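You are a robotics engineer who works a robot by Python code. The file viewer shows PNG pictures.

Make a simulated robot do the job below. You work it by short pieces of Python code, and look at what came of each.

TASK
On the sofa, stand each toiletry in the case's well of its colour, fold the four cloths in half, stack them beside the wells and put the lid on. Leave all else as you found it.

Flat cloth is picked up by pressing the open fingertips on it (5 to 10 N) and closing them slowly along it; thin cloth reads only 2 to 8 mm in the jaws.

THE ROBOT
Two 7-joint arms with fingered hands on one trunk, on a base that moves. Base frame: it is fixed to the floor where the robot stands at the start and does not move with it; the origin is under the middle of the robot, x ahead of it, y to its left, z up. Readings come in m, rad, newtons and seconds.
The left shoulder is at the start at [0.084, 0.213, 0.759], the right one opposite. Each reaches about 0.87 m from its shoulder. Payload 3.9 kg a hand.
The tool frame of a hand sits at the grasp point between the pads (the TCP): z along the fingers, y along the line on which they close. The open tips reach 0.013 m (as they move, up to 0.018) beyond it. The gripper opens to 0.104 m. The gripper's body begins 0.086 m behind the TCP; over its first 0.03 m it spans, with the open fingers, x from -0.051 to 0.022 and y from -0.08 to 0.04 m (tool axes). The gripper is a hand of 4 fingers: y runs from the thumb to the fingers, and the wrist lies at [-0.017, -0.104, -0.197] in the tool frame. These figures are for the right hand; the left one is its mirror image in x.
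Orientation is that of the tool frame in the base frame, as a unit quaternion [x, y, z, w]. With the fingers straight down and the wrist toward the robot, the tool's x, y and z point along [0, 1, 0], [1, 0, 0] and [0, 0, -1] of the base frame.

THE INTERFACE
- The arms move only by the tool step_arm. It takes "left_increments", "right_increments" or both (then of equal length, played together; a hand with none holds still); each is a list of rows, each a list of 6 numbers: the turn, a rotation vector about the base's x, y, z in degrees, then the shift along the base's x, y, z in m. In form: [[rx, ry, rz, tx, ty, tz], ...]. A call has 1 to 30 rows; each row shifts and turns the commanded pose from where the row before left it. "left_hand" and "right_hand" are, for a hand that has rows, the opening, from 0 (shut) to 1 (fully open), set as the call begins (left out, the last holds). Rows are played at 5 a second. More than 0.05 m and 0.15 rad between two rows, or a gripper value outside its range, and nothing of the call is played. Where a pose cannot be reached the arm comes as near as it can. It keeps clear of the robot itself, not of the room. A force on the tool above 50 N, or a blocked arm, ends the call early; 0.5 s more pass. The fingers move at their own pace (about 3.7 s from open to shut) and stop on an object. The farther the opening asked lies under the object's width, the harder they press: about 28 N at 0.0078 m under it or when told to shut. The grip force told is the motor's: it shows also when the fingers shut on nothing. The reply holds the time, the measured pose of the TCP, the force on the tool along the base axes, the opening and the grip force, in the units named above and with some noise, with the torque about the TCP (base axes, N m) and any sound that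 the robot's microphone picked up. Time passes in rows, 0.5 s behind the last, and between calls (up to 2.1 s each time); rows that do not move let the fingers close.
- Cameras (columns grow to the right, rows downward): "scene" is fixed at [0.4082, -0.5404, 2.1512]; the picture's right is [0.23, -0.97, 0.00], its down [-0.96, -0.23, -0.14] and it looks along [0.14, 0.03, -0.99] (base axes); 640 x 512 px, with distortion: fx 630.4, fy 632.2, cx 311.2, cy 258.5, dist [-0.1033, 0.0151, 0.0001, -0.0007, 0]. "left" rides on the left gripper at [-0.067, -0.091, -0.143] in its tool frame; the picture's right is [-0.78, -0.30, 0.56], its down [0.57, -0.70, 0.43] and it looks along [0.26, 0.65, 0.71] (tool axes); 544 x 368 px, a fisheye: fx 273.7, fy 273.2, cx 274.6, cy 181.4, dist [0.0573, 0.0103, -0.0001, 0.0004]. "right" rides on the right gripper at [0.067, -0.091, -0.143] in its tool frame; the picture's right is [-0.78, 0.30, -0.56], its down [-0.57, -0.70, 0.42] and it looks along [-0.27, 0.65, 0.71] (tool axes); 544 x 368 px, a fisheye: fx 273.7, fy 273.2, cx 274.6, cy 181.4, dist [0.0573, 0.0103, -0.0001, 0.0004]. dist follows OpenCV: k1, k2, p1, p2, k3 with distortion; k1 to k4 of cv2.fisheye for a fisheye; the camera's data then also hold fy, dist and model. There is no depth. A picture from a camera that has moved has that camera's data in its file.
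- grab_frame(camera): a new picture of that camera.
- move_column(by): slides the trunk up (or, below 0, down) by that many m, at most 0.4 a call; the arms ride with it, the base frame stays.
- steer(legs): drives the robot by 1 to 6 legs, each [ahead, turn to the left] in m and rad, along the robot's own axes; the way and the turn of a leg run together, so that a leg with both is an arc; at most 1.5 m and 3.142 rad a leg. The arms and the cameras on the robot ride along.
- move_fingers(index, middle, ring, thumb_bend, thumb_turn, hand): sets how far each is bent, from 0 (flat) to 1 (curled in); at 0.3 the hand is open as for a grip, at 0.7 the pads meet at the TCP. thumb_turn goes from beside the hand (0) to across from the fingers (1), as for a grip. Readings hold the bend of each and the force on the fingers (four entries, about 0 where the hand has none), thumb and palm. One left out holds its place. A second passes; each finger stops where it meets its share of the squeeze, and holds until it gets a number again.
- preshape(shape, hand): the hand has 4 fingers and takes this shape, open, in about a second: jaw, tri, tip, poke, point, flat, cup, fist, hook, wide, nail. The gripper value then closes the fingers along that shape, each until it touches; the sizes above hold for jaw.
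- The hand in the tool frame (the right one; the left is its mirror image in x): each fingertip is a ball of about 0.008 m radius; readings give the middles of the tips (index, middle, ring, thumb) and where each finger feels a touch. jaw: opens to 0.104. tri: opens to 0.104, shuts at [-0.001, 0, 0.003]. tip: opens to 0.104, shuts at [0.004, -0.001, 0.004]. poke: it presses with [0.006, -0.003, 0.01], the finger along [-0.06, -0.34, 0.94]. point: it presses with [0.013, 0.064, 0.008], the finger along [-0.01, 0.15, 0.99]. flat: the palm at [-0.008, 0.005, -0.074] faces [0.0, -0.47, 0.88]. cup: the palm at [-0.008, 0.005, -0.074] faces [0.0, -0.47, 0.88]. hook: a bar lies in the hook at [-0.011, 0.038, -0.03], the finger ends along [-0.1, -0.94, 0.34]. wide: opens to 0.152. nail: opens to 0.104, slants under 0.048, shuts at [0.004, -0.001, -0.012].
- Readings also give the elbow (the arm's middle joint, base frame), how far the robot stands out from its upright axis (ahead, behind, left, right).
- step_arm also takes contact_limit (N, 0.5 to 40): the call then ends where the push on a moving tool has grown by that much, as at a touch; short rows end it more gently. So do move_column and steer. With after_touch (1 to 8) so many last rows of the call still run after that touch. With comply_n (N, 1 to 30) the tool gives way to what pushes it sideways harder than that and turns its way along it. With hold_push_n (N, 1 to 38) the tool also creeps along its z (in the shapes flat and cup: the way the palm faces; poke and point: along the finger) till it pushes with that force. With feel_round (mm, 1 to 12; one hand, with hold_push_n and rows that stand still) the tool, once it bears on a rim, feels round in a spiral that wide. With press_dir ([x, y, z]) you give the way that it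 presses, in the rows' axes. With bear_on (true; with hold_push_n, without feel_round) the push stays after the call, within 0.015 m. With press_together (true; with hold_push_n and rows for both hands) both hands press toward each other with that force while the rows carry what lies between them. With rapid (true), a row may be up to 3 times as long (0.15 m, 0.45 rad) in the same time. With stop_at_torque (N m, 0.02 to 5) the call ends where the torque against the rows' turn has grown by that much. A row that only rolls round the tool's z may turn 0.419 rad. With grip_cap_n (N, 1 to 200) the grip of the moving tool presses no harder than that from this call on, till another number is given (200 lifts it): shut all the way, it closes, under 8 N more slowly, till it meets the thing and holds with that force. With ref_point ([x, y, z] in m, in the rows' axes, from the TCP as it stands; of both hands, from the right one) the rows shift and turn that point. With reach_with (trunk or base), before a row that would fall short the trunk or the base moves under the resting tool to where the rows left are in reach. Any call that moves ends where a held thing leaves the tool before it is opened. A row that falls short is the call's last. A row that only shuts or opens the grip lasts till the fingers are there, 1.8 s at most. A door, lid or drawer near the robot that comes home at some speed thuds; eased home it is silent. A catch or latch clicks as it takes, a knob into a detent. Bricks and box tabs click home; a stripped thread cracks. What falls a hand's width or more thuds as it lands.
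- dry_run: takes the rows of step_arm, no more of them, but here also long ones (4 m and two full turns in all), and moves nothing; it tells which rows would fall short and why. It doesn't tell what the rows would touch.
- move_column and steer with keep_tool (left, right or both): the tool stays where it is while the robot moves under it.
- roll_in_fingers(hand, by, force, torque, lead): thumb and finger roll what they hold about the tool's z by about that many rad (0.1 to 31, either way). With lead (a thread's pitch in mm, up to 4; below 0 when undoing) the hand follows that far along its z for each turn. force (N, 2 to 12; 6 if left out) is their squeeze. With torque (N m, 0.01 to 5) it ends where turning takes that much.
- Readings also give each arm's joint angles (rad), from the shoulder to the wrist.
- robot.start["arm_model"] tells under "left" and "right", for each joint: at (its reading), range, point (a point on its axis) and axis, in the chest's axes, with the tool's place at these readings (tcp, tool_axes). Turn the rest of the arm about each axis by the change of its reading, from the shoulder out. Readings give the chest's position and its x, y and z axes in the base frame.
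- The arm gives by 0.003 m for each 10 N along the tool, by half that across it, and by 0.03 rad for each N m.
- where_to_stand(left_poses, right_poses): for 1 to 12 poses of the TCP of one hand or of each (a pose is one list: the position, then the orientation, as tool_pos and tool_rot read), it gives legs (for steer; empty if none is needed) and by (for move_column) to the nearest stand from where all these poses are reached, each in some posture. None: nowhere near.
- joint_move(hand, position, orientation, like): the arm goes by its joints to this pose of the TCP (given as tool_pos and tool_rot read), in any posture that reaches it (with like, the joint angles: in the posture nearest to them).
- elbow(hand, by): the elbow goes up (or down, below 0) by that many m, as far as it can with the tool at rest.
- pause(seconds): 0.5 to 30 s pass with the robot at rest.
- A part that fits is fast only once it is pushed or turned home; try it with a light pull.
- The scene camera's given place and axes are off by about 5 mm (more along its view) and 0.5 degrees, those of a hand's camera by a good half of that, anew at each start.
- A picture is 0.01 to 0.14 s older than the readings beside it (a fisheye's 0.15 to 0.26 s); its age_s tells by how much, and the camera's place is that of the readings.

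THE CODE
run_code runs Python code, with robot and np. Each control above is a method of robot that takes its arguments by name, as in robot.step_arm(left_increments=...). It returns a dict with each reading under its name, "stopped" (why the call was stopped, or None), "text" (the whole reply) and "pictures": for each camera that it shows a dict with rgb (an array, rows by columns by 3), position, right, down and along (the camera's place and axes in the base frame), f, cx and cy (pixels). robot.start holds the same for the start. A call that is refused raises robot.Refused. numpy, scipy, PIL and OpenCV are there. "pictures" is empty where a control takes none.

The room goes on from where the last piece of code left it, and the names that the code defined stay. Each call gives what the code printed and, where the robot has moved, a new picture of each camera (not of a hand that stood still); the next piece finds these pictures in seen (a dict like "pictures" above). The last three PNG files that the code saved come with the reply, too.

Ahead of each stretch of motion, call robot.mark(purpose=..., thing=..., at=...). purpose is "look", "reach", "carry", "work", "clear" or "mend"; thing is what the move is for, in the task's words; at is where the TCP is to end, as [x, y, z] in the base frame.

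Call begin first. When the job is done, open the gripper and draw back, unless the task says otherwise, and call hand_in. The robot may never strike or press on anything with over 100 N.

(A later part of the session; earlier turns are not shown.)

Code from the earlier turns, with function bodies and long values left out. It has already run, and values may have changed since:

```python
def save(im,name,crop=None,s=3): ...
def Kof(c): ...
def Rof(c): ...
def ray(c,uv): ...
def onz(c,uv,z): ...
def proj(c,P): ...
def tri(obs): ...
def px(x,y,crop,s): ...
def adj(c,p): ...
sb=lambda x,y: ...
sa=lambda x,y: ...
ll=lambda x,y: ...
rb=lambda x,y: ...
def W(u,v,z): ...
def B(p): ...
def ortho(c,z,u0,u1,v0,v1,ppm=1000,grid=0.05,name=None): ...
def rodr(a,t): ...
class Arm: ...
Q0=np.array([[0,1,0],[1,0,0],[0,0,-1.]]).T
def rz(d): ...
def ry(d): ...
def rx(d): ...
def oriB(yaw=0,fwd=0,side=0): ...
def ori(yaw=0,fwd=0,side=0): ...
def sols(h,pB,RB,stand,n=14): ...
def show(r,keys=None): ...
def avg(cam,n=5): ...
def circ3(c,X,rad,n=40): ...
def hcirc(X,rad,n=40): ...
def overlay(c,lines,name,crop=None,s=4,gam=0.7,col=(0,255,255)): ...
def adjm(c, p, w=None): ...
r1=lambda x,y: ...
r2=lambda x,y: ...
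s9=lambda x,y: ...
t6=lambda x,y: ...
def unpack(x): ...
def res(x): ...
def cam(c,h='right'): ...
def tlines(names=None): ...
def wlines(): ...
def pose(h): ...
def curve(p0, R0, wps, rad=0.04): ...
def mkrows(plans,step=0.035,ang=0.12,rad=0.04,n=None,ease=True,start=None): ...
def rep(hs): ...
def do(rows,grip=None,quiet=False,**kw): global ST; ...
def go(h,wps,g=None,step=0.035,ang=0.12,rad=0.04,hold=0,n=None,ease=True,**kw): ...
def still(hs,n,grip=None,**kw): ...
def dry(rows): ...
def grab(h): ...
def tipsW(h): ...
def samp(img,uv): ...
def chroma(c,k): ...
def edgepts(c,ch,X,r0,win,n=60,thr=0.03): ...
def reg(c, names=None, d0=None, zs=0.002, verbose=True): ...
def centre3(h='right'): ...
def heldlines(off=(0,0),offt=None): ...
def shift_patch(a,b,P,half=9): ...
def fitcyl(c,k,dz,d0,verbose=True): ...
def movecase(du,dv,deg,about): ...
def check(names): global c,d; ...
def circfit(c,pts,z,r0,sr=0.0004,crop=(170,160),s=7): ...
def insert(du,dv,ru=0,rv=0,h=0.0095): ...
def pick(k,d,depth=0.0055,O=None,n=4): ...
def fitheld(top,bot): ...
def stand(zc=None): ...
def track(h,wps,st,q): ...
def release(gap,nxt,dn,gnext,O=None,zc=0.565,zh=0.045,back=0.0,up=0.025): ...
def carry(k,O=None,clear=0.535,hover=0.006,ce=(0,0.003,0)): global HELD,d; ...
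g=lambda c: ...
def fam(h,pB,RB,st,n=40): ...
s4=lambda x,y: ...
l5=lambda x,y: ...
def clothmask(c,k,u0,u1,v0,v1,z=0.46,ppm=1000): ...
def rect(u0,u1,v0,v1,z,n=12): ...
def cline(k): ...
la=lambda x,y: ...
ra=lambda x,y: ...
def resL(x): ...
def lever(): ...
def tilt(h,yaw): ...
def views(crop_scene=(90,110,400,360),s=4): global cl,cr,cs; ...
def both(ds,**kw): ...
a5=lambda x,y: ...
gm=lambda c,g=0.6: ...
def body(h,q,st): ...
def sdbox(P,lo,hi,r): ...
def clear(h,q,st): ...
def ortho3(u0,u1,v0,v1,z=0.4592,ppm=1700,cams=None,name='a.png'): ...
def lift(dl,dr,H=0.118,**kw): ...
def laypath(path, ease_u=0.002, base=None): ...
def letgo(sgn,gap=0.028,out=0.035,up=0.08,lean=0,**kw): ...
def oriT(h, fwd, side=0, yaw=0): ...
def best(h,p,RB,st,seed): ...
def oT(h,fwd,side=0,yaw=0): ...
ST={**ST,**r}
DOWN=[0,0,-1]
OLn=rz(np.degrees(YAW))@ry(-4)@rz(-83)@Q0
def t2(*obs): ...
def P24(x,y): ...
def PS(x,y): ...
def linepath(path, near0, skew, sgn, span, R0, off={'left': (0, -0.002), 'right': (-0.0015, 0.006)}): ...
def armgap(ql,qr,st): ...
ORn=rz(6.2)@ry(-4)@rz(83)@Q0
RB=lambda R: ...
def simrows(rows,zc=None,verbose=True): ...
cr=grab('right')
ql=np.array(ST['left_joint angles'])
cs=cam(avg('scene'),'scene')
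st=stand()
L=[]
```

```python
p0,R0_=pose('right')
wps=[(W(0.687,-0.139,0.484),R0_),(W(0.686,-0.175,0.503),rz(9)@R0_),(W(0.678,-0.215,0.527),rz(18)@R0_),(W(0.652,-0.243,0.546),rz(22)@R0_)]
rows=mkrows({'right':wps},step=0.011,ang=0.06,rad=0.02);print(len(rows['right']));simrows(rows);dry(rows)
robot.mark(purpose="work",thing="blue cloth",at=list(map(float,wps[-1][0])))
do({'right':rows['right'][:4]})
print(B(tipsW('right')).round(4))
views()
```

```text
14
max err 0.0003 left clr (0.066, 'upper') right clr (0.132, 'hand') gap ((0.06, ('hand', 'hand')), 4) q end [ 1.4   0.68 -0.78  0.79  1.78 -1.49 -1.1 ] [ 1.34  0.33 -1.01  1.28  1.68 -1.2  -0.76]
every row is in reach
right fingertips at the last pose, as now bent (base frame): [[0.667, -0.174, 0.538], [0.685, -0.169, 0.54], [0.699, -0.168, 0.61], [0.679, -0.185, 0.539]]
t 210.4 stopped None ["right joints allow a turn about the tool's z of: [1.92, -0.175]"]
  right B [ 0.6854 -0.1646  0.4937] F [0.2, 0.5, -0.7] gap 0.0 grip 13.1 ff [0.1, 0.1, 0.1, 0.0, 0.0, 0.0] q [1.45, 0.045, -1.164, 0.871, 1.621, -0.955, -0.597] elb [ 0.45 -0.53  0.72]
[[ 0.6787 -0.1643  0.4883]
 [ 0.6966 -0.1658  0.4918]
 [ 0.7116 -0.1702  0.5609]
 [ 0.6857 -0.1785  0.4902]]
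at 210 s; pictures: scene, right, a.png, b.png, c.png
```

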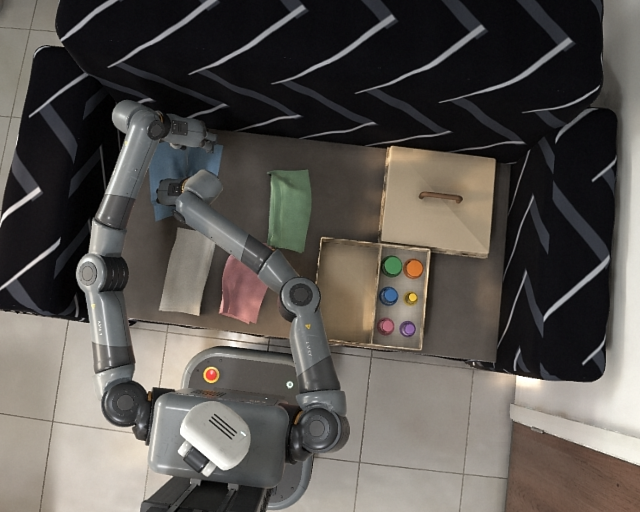

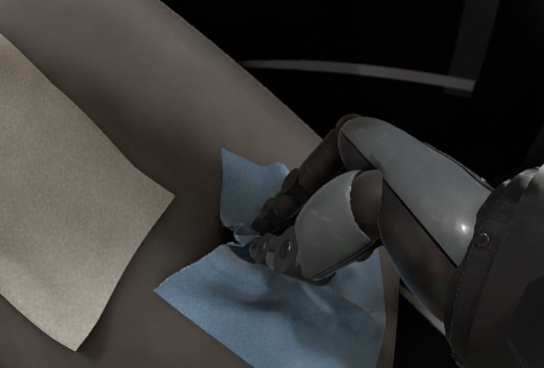

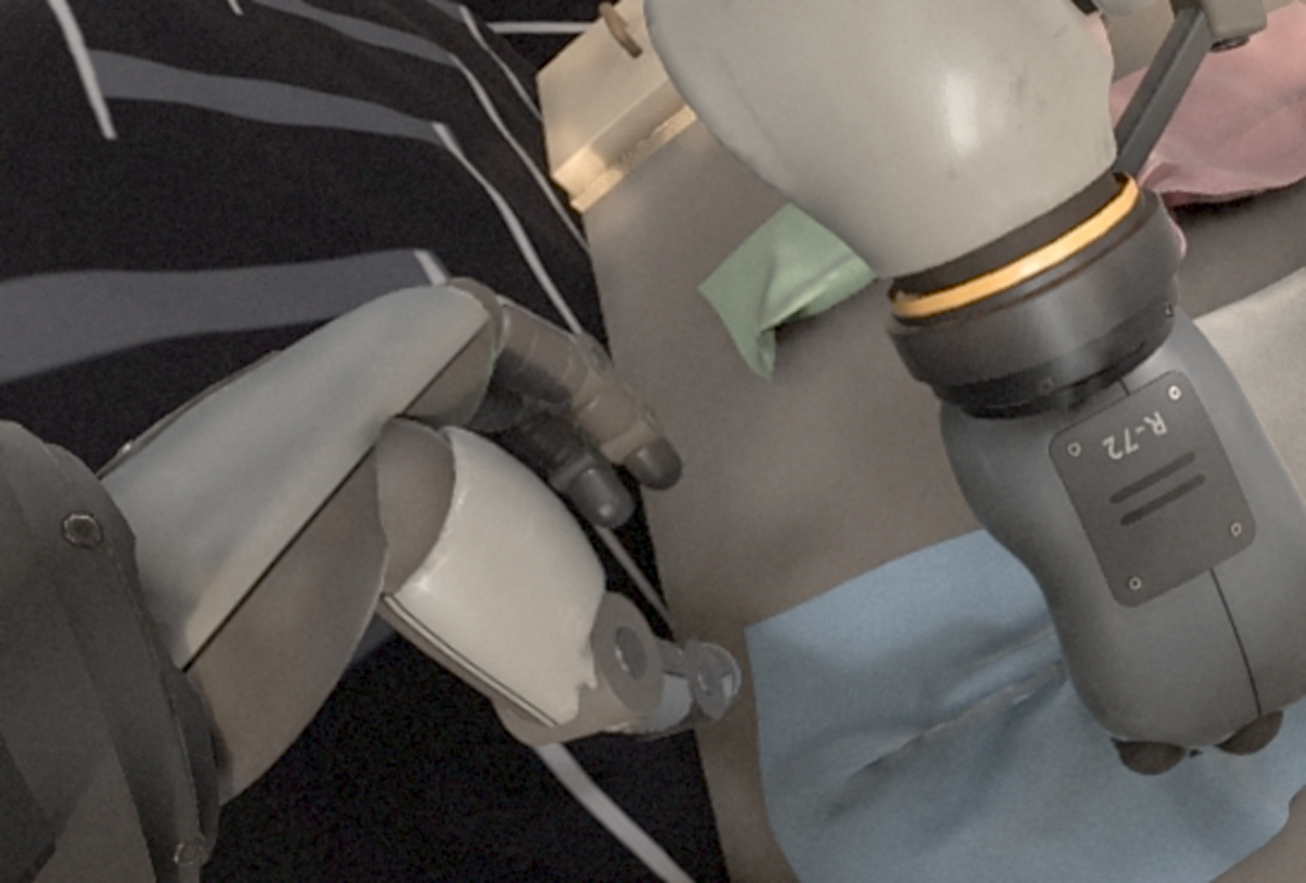

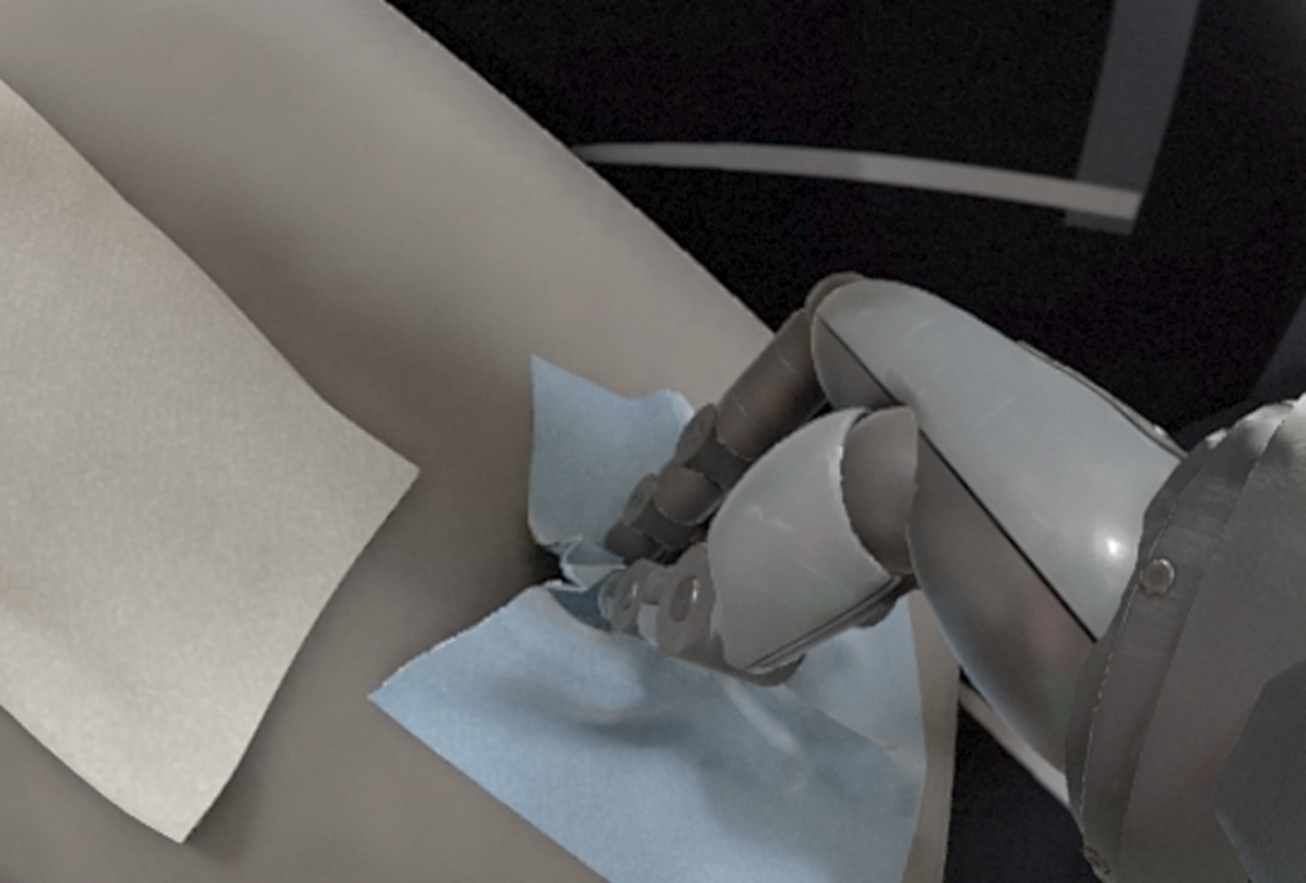

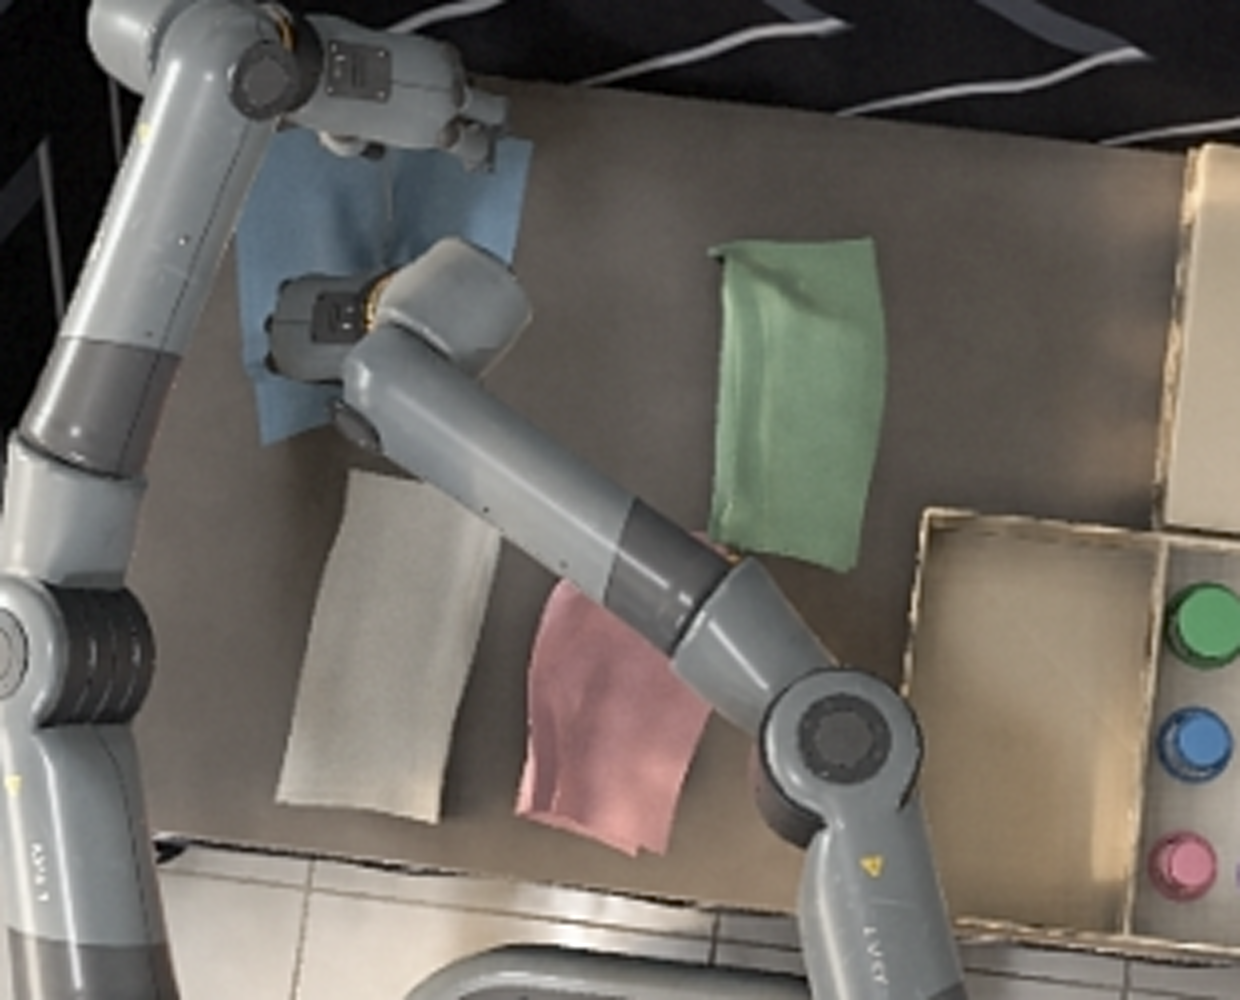

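```python
wps=[(W(0.679,-0.195,0.522),rz(14)@R0_),(W(0.664,-0.222,0.54),rz(20)@R0_),(W(0.648,-0.238,0.547),rz(22)@R0_)]
rows=mkrows({'right':wps},step=0.011,ang=0.06,rad=0.02);simrows(rows)
do(rows)
print(B(tipsW('right')).round(4))
views()
```

```text
max err 0.0002 left clr (0.067, 'upper') right clr (0.162, 'hand') gap ((0.061, ('hand', 'hand')), 2) q end [ 1.4   0.68 -0.78  0.79  1.78 -1.5  -1.1 ] [ 1.39  0.35 -1.07  1.29  1.74 -1.15 -0.75]
t 213.1 stopped None ["right joints allow a turn about the tool's z of: [2.793, -0.524]"]
  right B [ 0.6481 -0.237   0.5473] F [0.4, 0.0, -0.3] gap 0.0 grip 13.3 ff [0.1, 0.0, 0.1, 0.1, 0.0, 0.1] q [1.395, 0.351, -1.077, 1.283, 1.751, -1.154, -0.754] elb [ 0.46 -0.62  0.73]
[[ 0.6415 -0.2386  0.5419]
 [ 0.6592 -0.2351  0.5453]
 [ 0.6752 -0.235   0.6144]
 [ 0.6521 -0.2503  0.5438]]
at 213 s; pictures: scene, right, a.png, b.png, c.png
```

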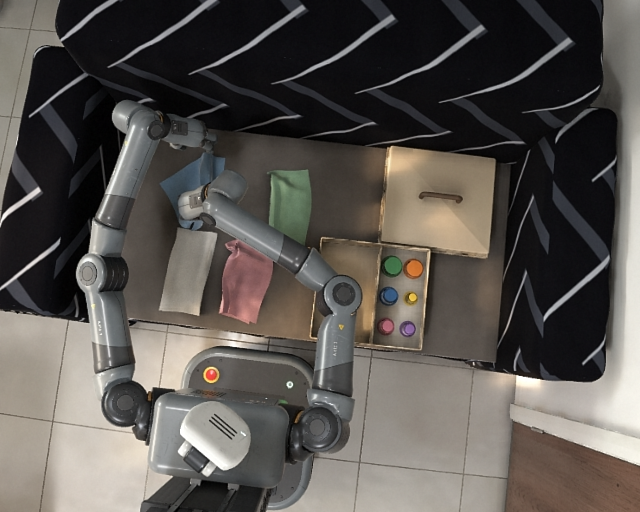

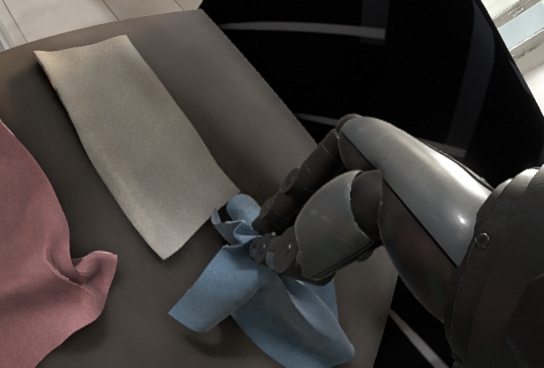

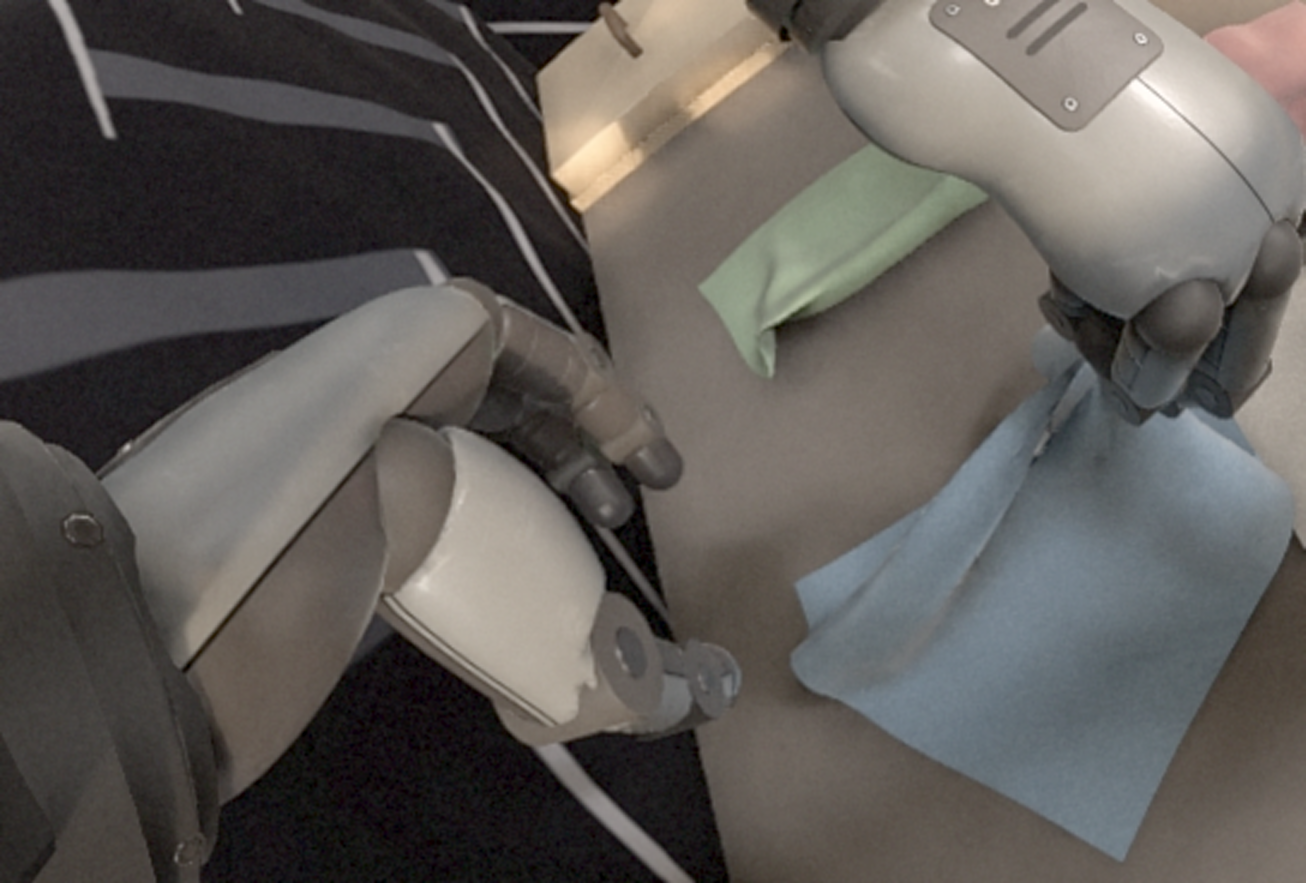

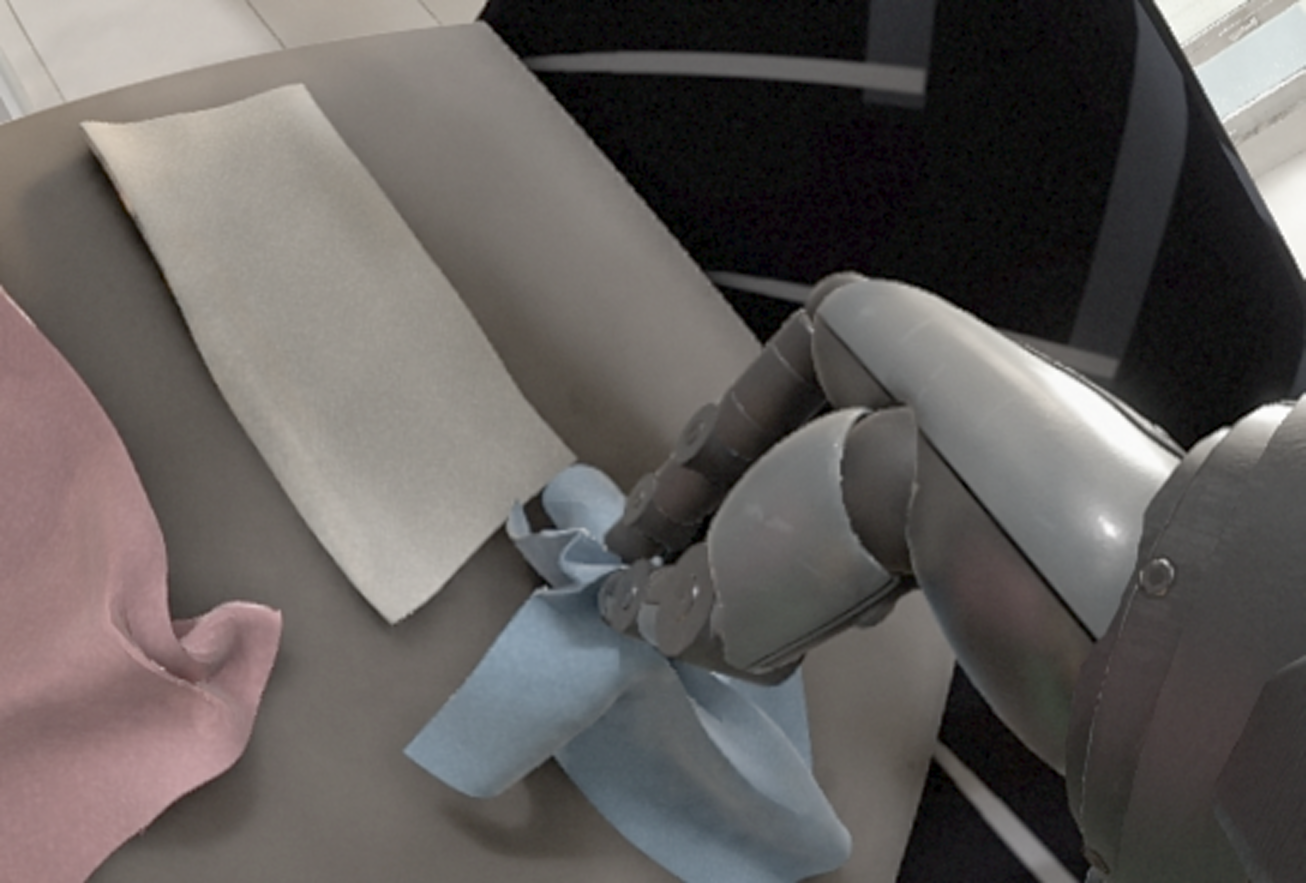

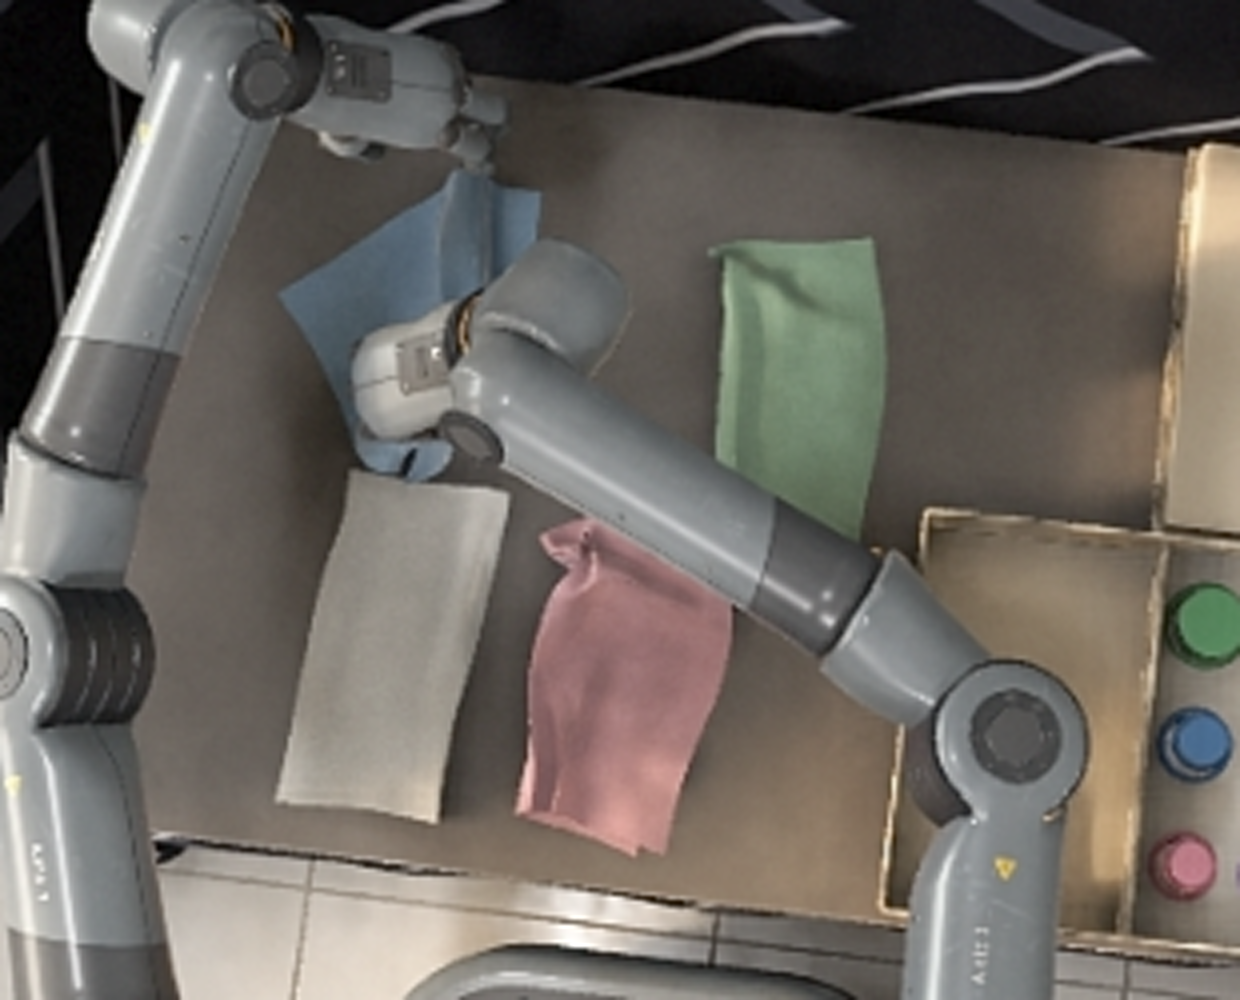

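```python
cl=cam(avg('left'),'left');cr=cam(avg('right'),'right');cs=cam(avg('scene'),'scene')
overlay(cl,[],'a.png',(300,130,544,368),4.5,0.6)
overlay(cs,[],'b.png',(145,135,245,240),10,0.7)
ortho3(0.60,0.90,-0.34,-0.06,z=0.4605,ppm=2000,cams=(cs,cl,cr),name='c.png')
for n,uv in dict(FL=(1122,860),m1=(950,765),m2=(850,710),FR=(795,583)).items(): print(n,B(onz(cl,np.array([P24(*uv)]),0.462)).round(4))
for n,uv in dict(FL=(280,293),m2=(440,190),FR=(540,192)).items(): print(n,B(onz(cs,np.array([PS(*uv)]),0.4592)).round(4))
```

```text
FL [ 0.7389 -0.1001  0.462 ]
m1 [ 0.7905 -0.1615  0.462 ]
m2 [ 0.8257 -0.2012  0.462 ]
FR [ 0.832 -0.272  0.462]
FL [ 0.7394 -0.1001  0.4592]
m2 [ 0.8256 -0.1996  0.4592]
FR [ 0.8325 -0.2693  0.4592]
at 213 s; pictures: a.png, b.png, c.png
```

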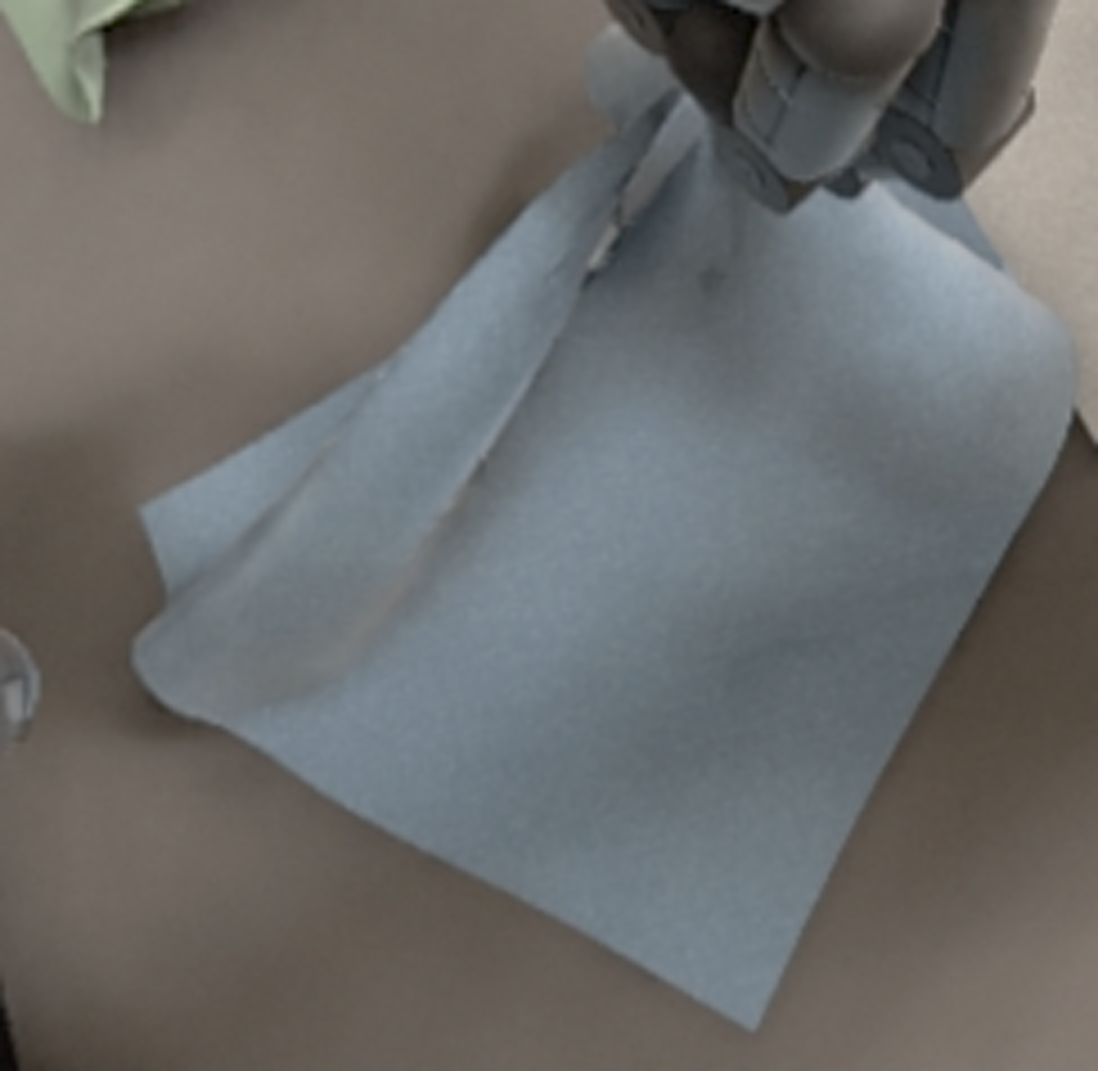

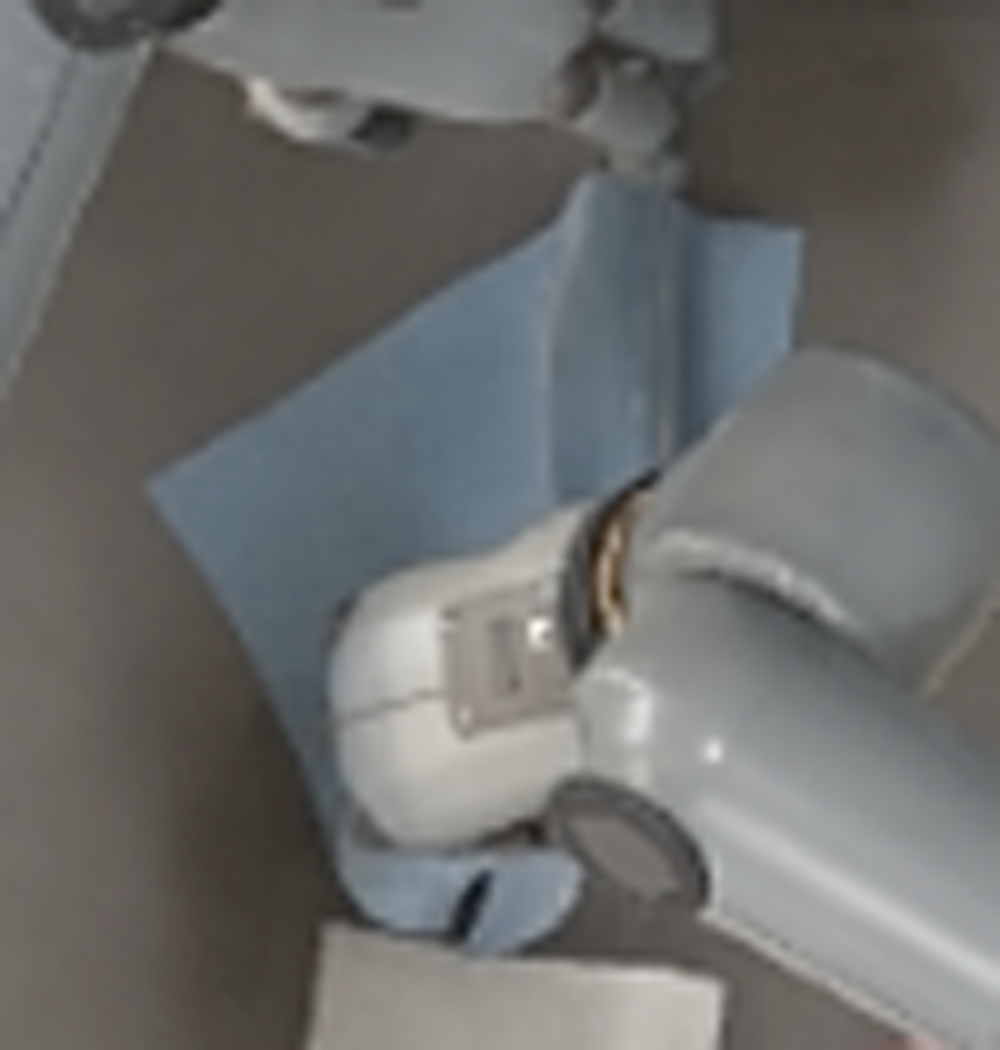

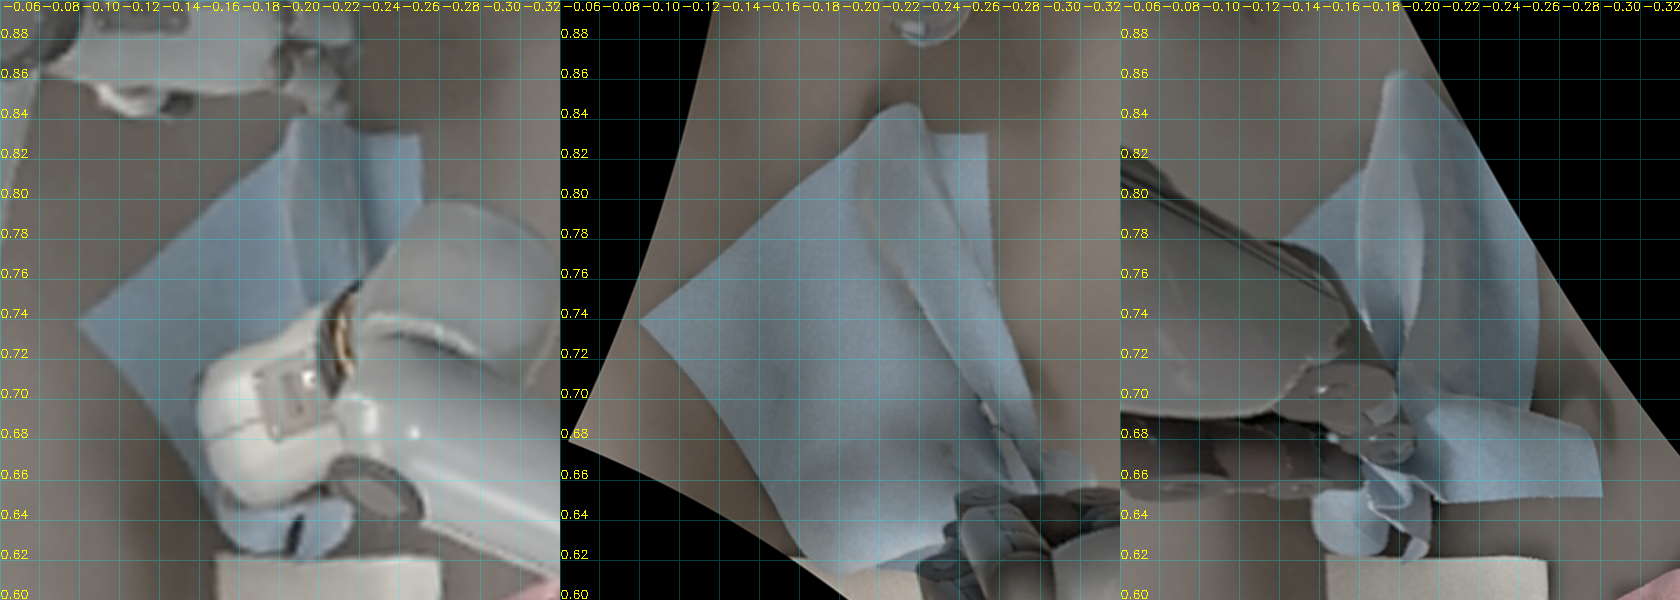

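```python
overlay(cr,[],'a.png',(160,170,380,368),5.5,0.6)
ql=np.array(ST['left_joint angles']);qr=np.array(ST['right_joint angles'])
pr,Rr_=pose('right')
for zc in(0.75,0.80,0.84,0.87):
  st=stand(zc);q_r,e_r,_=best('right',B(pr),RB(Rr_),st,qr)
  for p,sk in[((0.805,-0.22,0.477),5),((0.805,-0.25,0.477),5),((0.798,-0.215,0.477),15),((0.798,-0.20,0.477),20),((0.798,-0.21,0.55),15)]:
    q,e,el=best('left',p,rz(sk)@ry(-4)@rz(-83)@Q0,st,ql)
    print(zc,p,sk,round(float(np.ravel(e)[0]),4),round(float(np.ravel(e_r)[0]),4),round(q[3],2),el.round(2),clear('left',q,st),armgap(q,q_r,st))
print(ST['trunk travel left (down, up)'])
```

```text
0.75 (0.805, -0.22, 0.477) 5 0.0 0.0 0.85 [ 0.44 -0.08  0.7 ] (0.048, 'upper') (0.052, ('fore', 'hand'))
0.75 (0.805, -0.25, 0.477) 5 0.0 0.0 0.88 [ 0.44 -0.09  0.7 ] (0.056, 'upper') (0.033, ('fore', 'hand'))
0.75 (0.798, -0.215, 0.477) 15 0.0001 0.0 1.1 [ 0.42 -0.04  0.69] (0.011, 'upper') (0.044, ('cam', 'hand'))
0.75 (0.798, -0.2, 0.477) 20 0.0001 0.0 1.16 [ 0.41 -0.03  0.69] (-0.002, 'upper') (0.048, ('cam', 'hand'))
0.75 (0.798, -0.21, 0.55) 15 0.0 0.0 1.15 [ 0.42 -0.03  0.72] (0.002, 'upper') (0.065, ('cam', 'hand'))
0.8 (0.805, -0.22, 0.477) 5 0.0001 0.0001 0.71 [ 0.44 -0.1   0.73] (0.068, 'upper') (0.055, ('fore', 'hand'))
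0.8 (0.805, -0.25, 0.477) 5 0.0002 0.0001 0.76 [ 0.44 -0.11  0.73] (0.071, 'hand') (0.035, ('fore', 'hand'))
0.8 (0.798, -0.215, 0.477) 15 0.0 0.0001 1.01 [ 0.42 -0.06  0.72] (0.024, 'upper') (0.044, ('cam', 'hand'))
0.8 (0.798, -0.2, 0.477) 20 0.0 0.0001 1.08 [ 0.41 -0.04  0.72] (0.009, 'upper') (0.048, ('cam', 'hand'))
0.8 (0.798, -0.21, 0.55) 15 0.0001 0.0001 1.12 [ 0.42 -0.04  0.75] (0.011, 'upper') (0.065, ('cam', 'hand'))
0.84 (0.805, -0.22, 0.477) 5 0.0003 0.0 0.42 [ 0.45 -0.14  0.77] (0.071, 'hand') (0.055, ('fore', 'hand'))
0.84 (0.805, -0.25, 0.477) 5 0.0003 0.0 0.54 [ 0.44 -0.14  0.76] (0.071, 'hand') (0.036, ('fore', 'hand'))
0.84 (0.798, -0.215, 0.477) 15 0.0001 0.0 0.91 [ 0.42 -0.07  0.75] (0.042, 'upper') (0.044, ('cam', 'hand'))
0.84 (0.798, -0.2, 0.477) 20 0.0001 0.0 0.98 [ 0.41 -0.06  0.74] (0.027, 'upper') (0.048, ('cam', 'hand'))
0.84 (0.798, -0.21, 0.55) 15 0.0002 0.0 1.07 [ 0.42 -0.05  0.77] (0.027, 'upper') (0.065, ('cam', 'hand'))
0.87 (0.805, -0.22, 0.477) 5 0.0074 0.0001 0.36 [ 0.45 -0.15  0.79] (0.077, 'hand') (0.055, ('fore', 'hand'))
0.87 (0.805, -0.25, 0.477) 5 0.0054 0.0001 0.36 [ 0.45 -0.17  0.79] (0.075, 'hand') (0.034, ('cam', 'hand'))
0.87 (0.798, -0.215, 0.477) 15 0.0001 0.0001 0.78 [ 0.42 -0.09  0.77] (0.065, 'upper') (0.044, ('cam', 'hand'))
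0.87 (0.798, -0.2, 0.477) 20 0.0003 0.0001 0.88 [ 0.41 -0.07  0.76] (0.047, 'upper') (0.048, ('cam', 'hand'))
0.87 (0.798, -0.21, 0.55) 15 0.0 0.0001 1.02 [ 0.42 -0.05  0.79] (0.043, 'upper') (0.065, ('cam', 'hand'))
[-0.204, 0.736]
at 213 s; pictures: a.png
```

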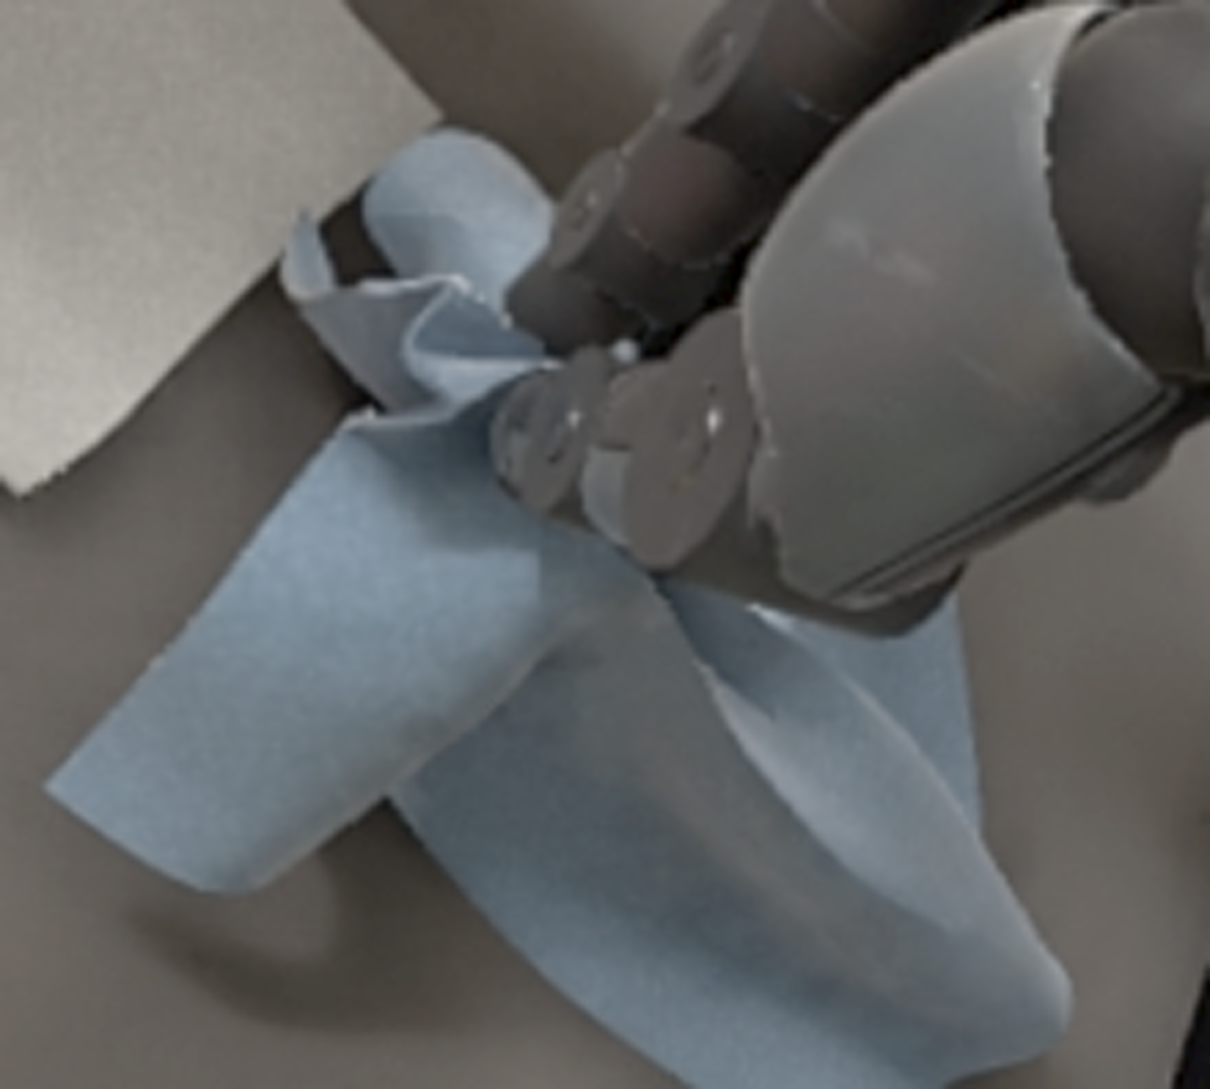

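```python
robot.mark(purpose="reach",thing="blue cloth",at=list(map(float,W(0.806,-0.22,0.477))))
r=robot.move_column(by=0.07,keep_tool='both');ST={**ST,**r};print(r['stopped'],stand());rep(['left','right'])
OLs=rz(3)@OLn
rows=mkrows({'left':[(W(0.806,-0.22,0.515),OLs)]},step=0.025);simrows(rows)
do(rows,{'left':0.56})
print(B(tipsW('left')).round(4))
views()
ortho3(0.68,0.90,-0.34,-0.06,z=0.462,ppm=2200,cams=(cl,cr),name='b.png')
```

```text
None (np.float64(0.08312388854028342), np.float64(-0.402431160764102), np.float64(0.37493918390813064), np.float64(0.8199))
  left B [ 0.8044 -0.2243  0.6246] F [-0.1, -0.4, 0.5] gap 0.0478 grip 0.1 ff [0.1, 0.0, 0.0, 0.0, 0.0, 0.0] q [1.29, 0.663, -0.799, 0.822, 1.765, -1.401, -1.15] elb [ 0.44 -0.09  0.8 ]
  right B [ 0.6481 -0.2379  0.5465] F [0.2, 0.1, -0.8] gap 0.0 grip 12.9 ff [0.0, 0.0, 0.0, 0.0, 0.0, 0.1] q [1.299, 0.305, -1.131, 1.237, 1.691, -1.073, -0.82] elb [ 0.46 -0.61  0.76]
max err 0.0002 left clr (0.069, 'hand') right clr (0.197, 'wrist') gap ((0.071, ('cam', 'hand')), 5) q end [ 1.18  0.56 -0.83  0.69  1.73 -1.25 -1.26] [ 1.3   0.3  -1.13  1.24  1.69 -1.07 -0.82]
t 216.8 stopped None ["left joints allow a turn about the tool's z of: [0.0, -0.873]"]
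  left B [ 0.8066 -0.2202  0.5145] F [0.0, -0.2, 0.5] gap 0.0567 grip 0.1 ff [0.0, 0.0, 0.1, 0.0, 0.0, 0.1] q [1.169, 0.553, -0.799, 0.695, 1.696, -1.258, -1.26] elb [ 0.44 -0.1   0.76]
[[ 0.8035 -0.2583  0.5105]
 [ 0.8236 -0.2548  0.5111]
 [ 0.8317 -0.2085  0.5705]
 [ 0.8004 -0.1826  0.5116]]
at 217 s; pictures: scene, left, a.png, c.png, b.png
```

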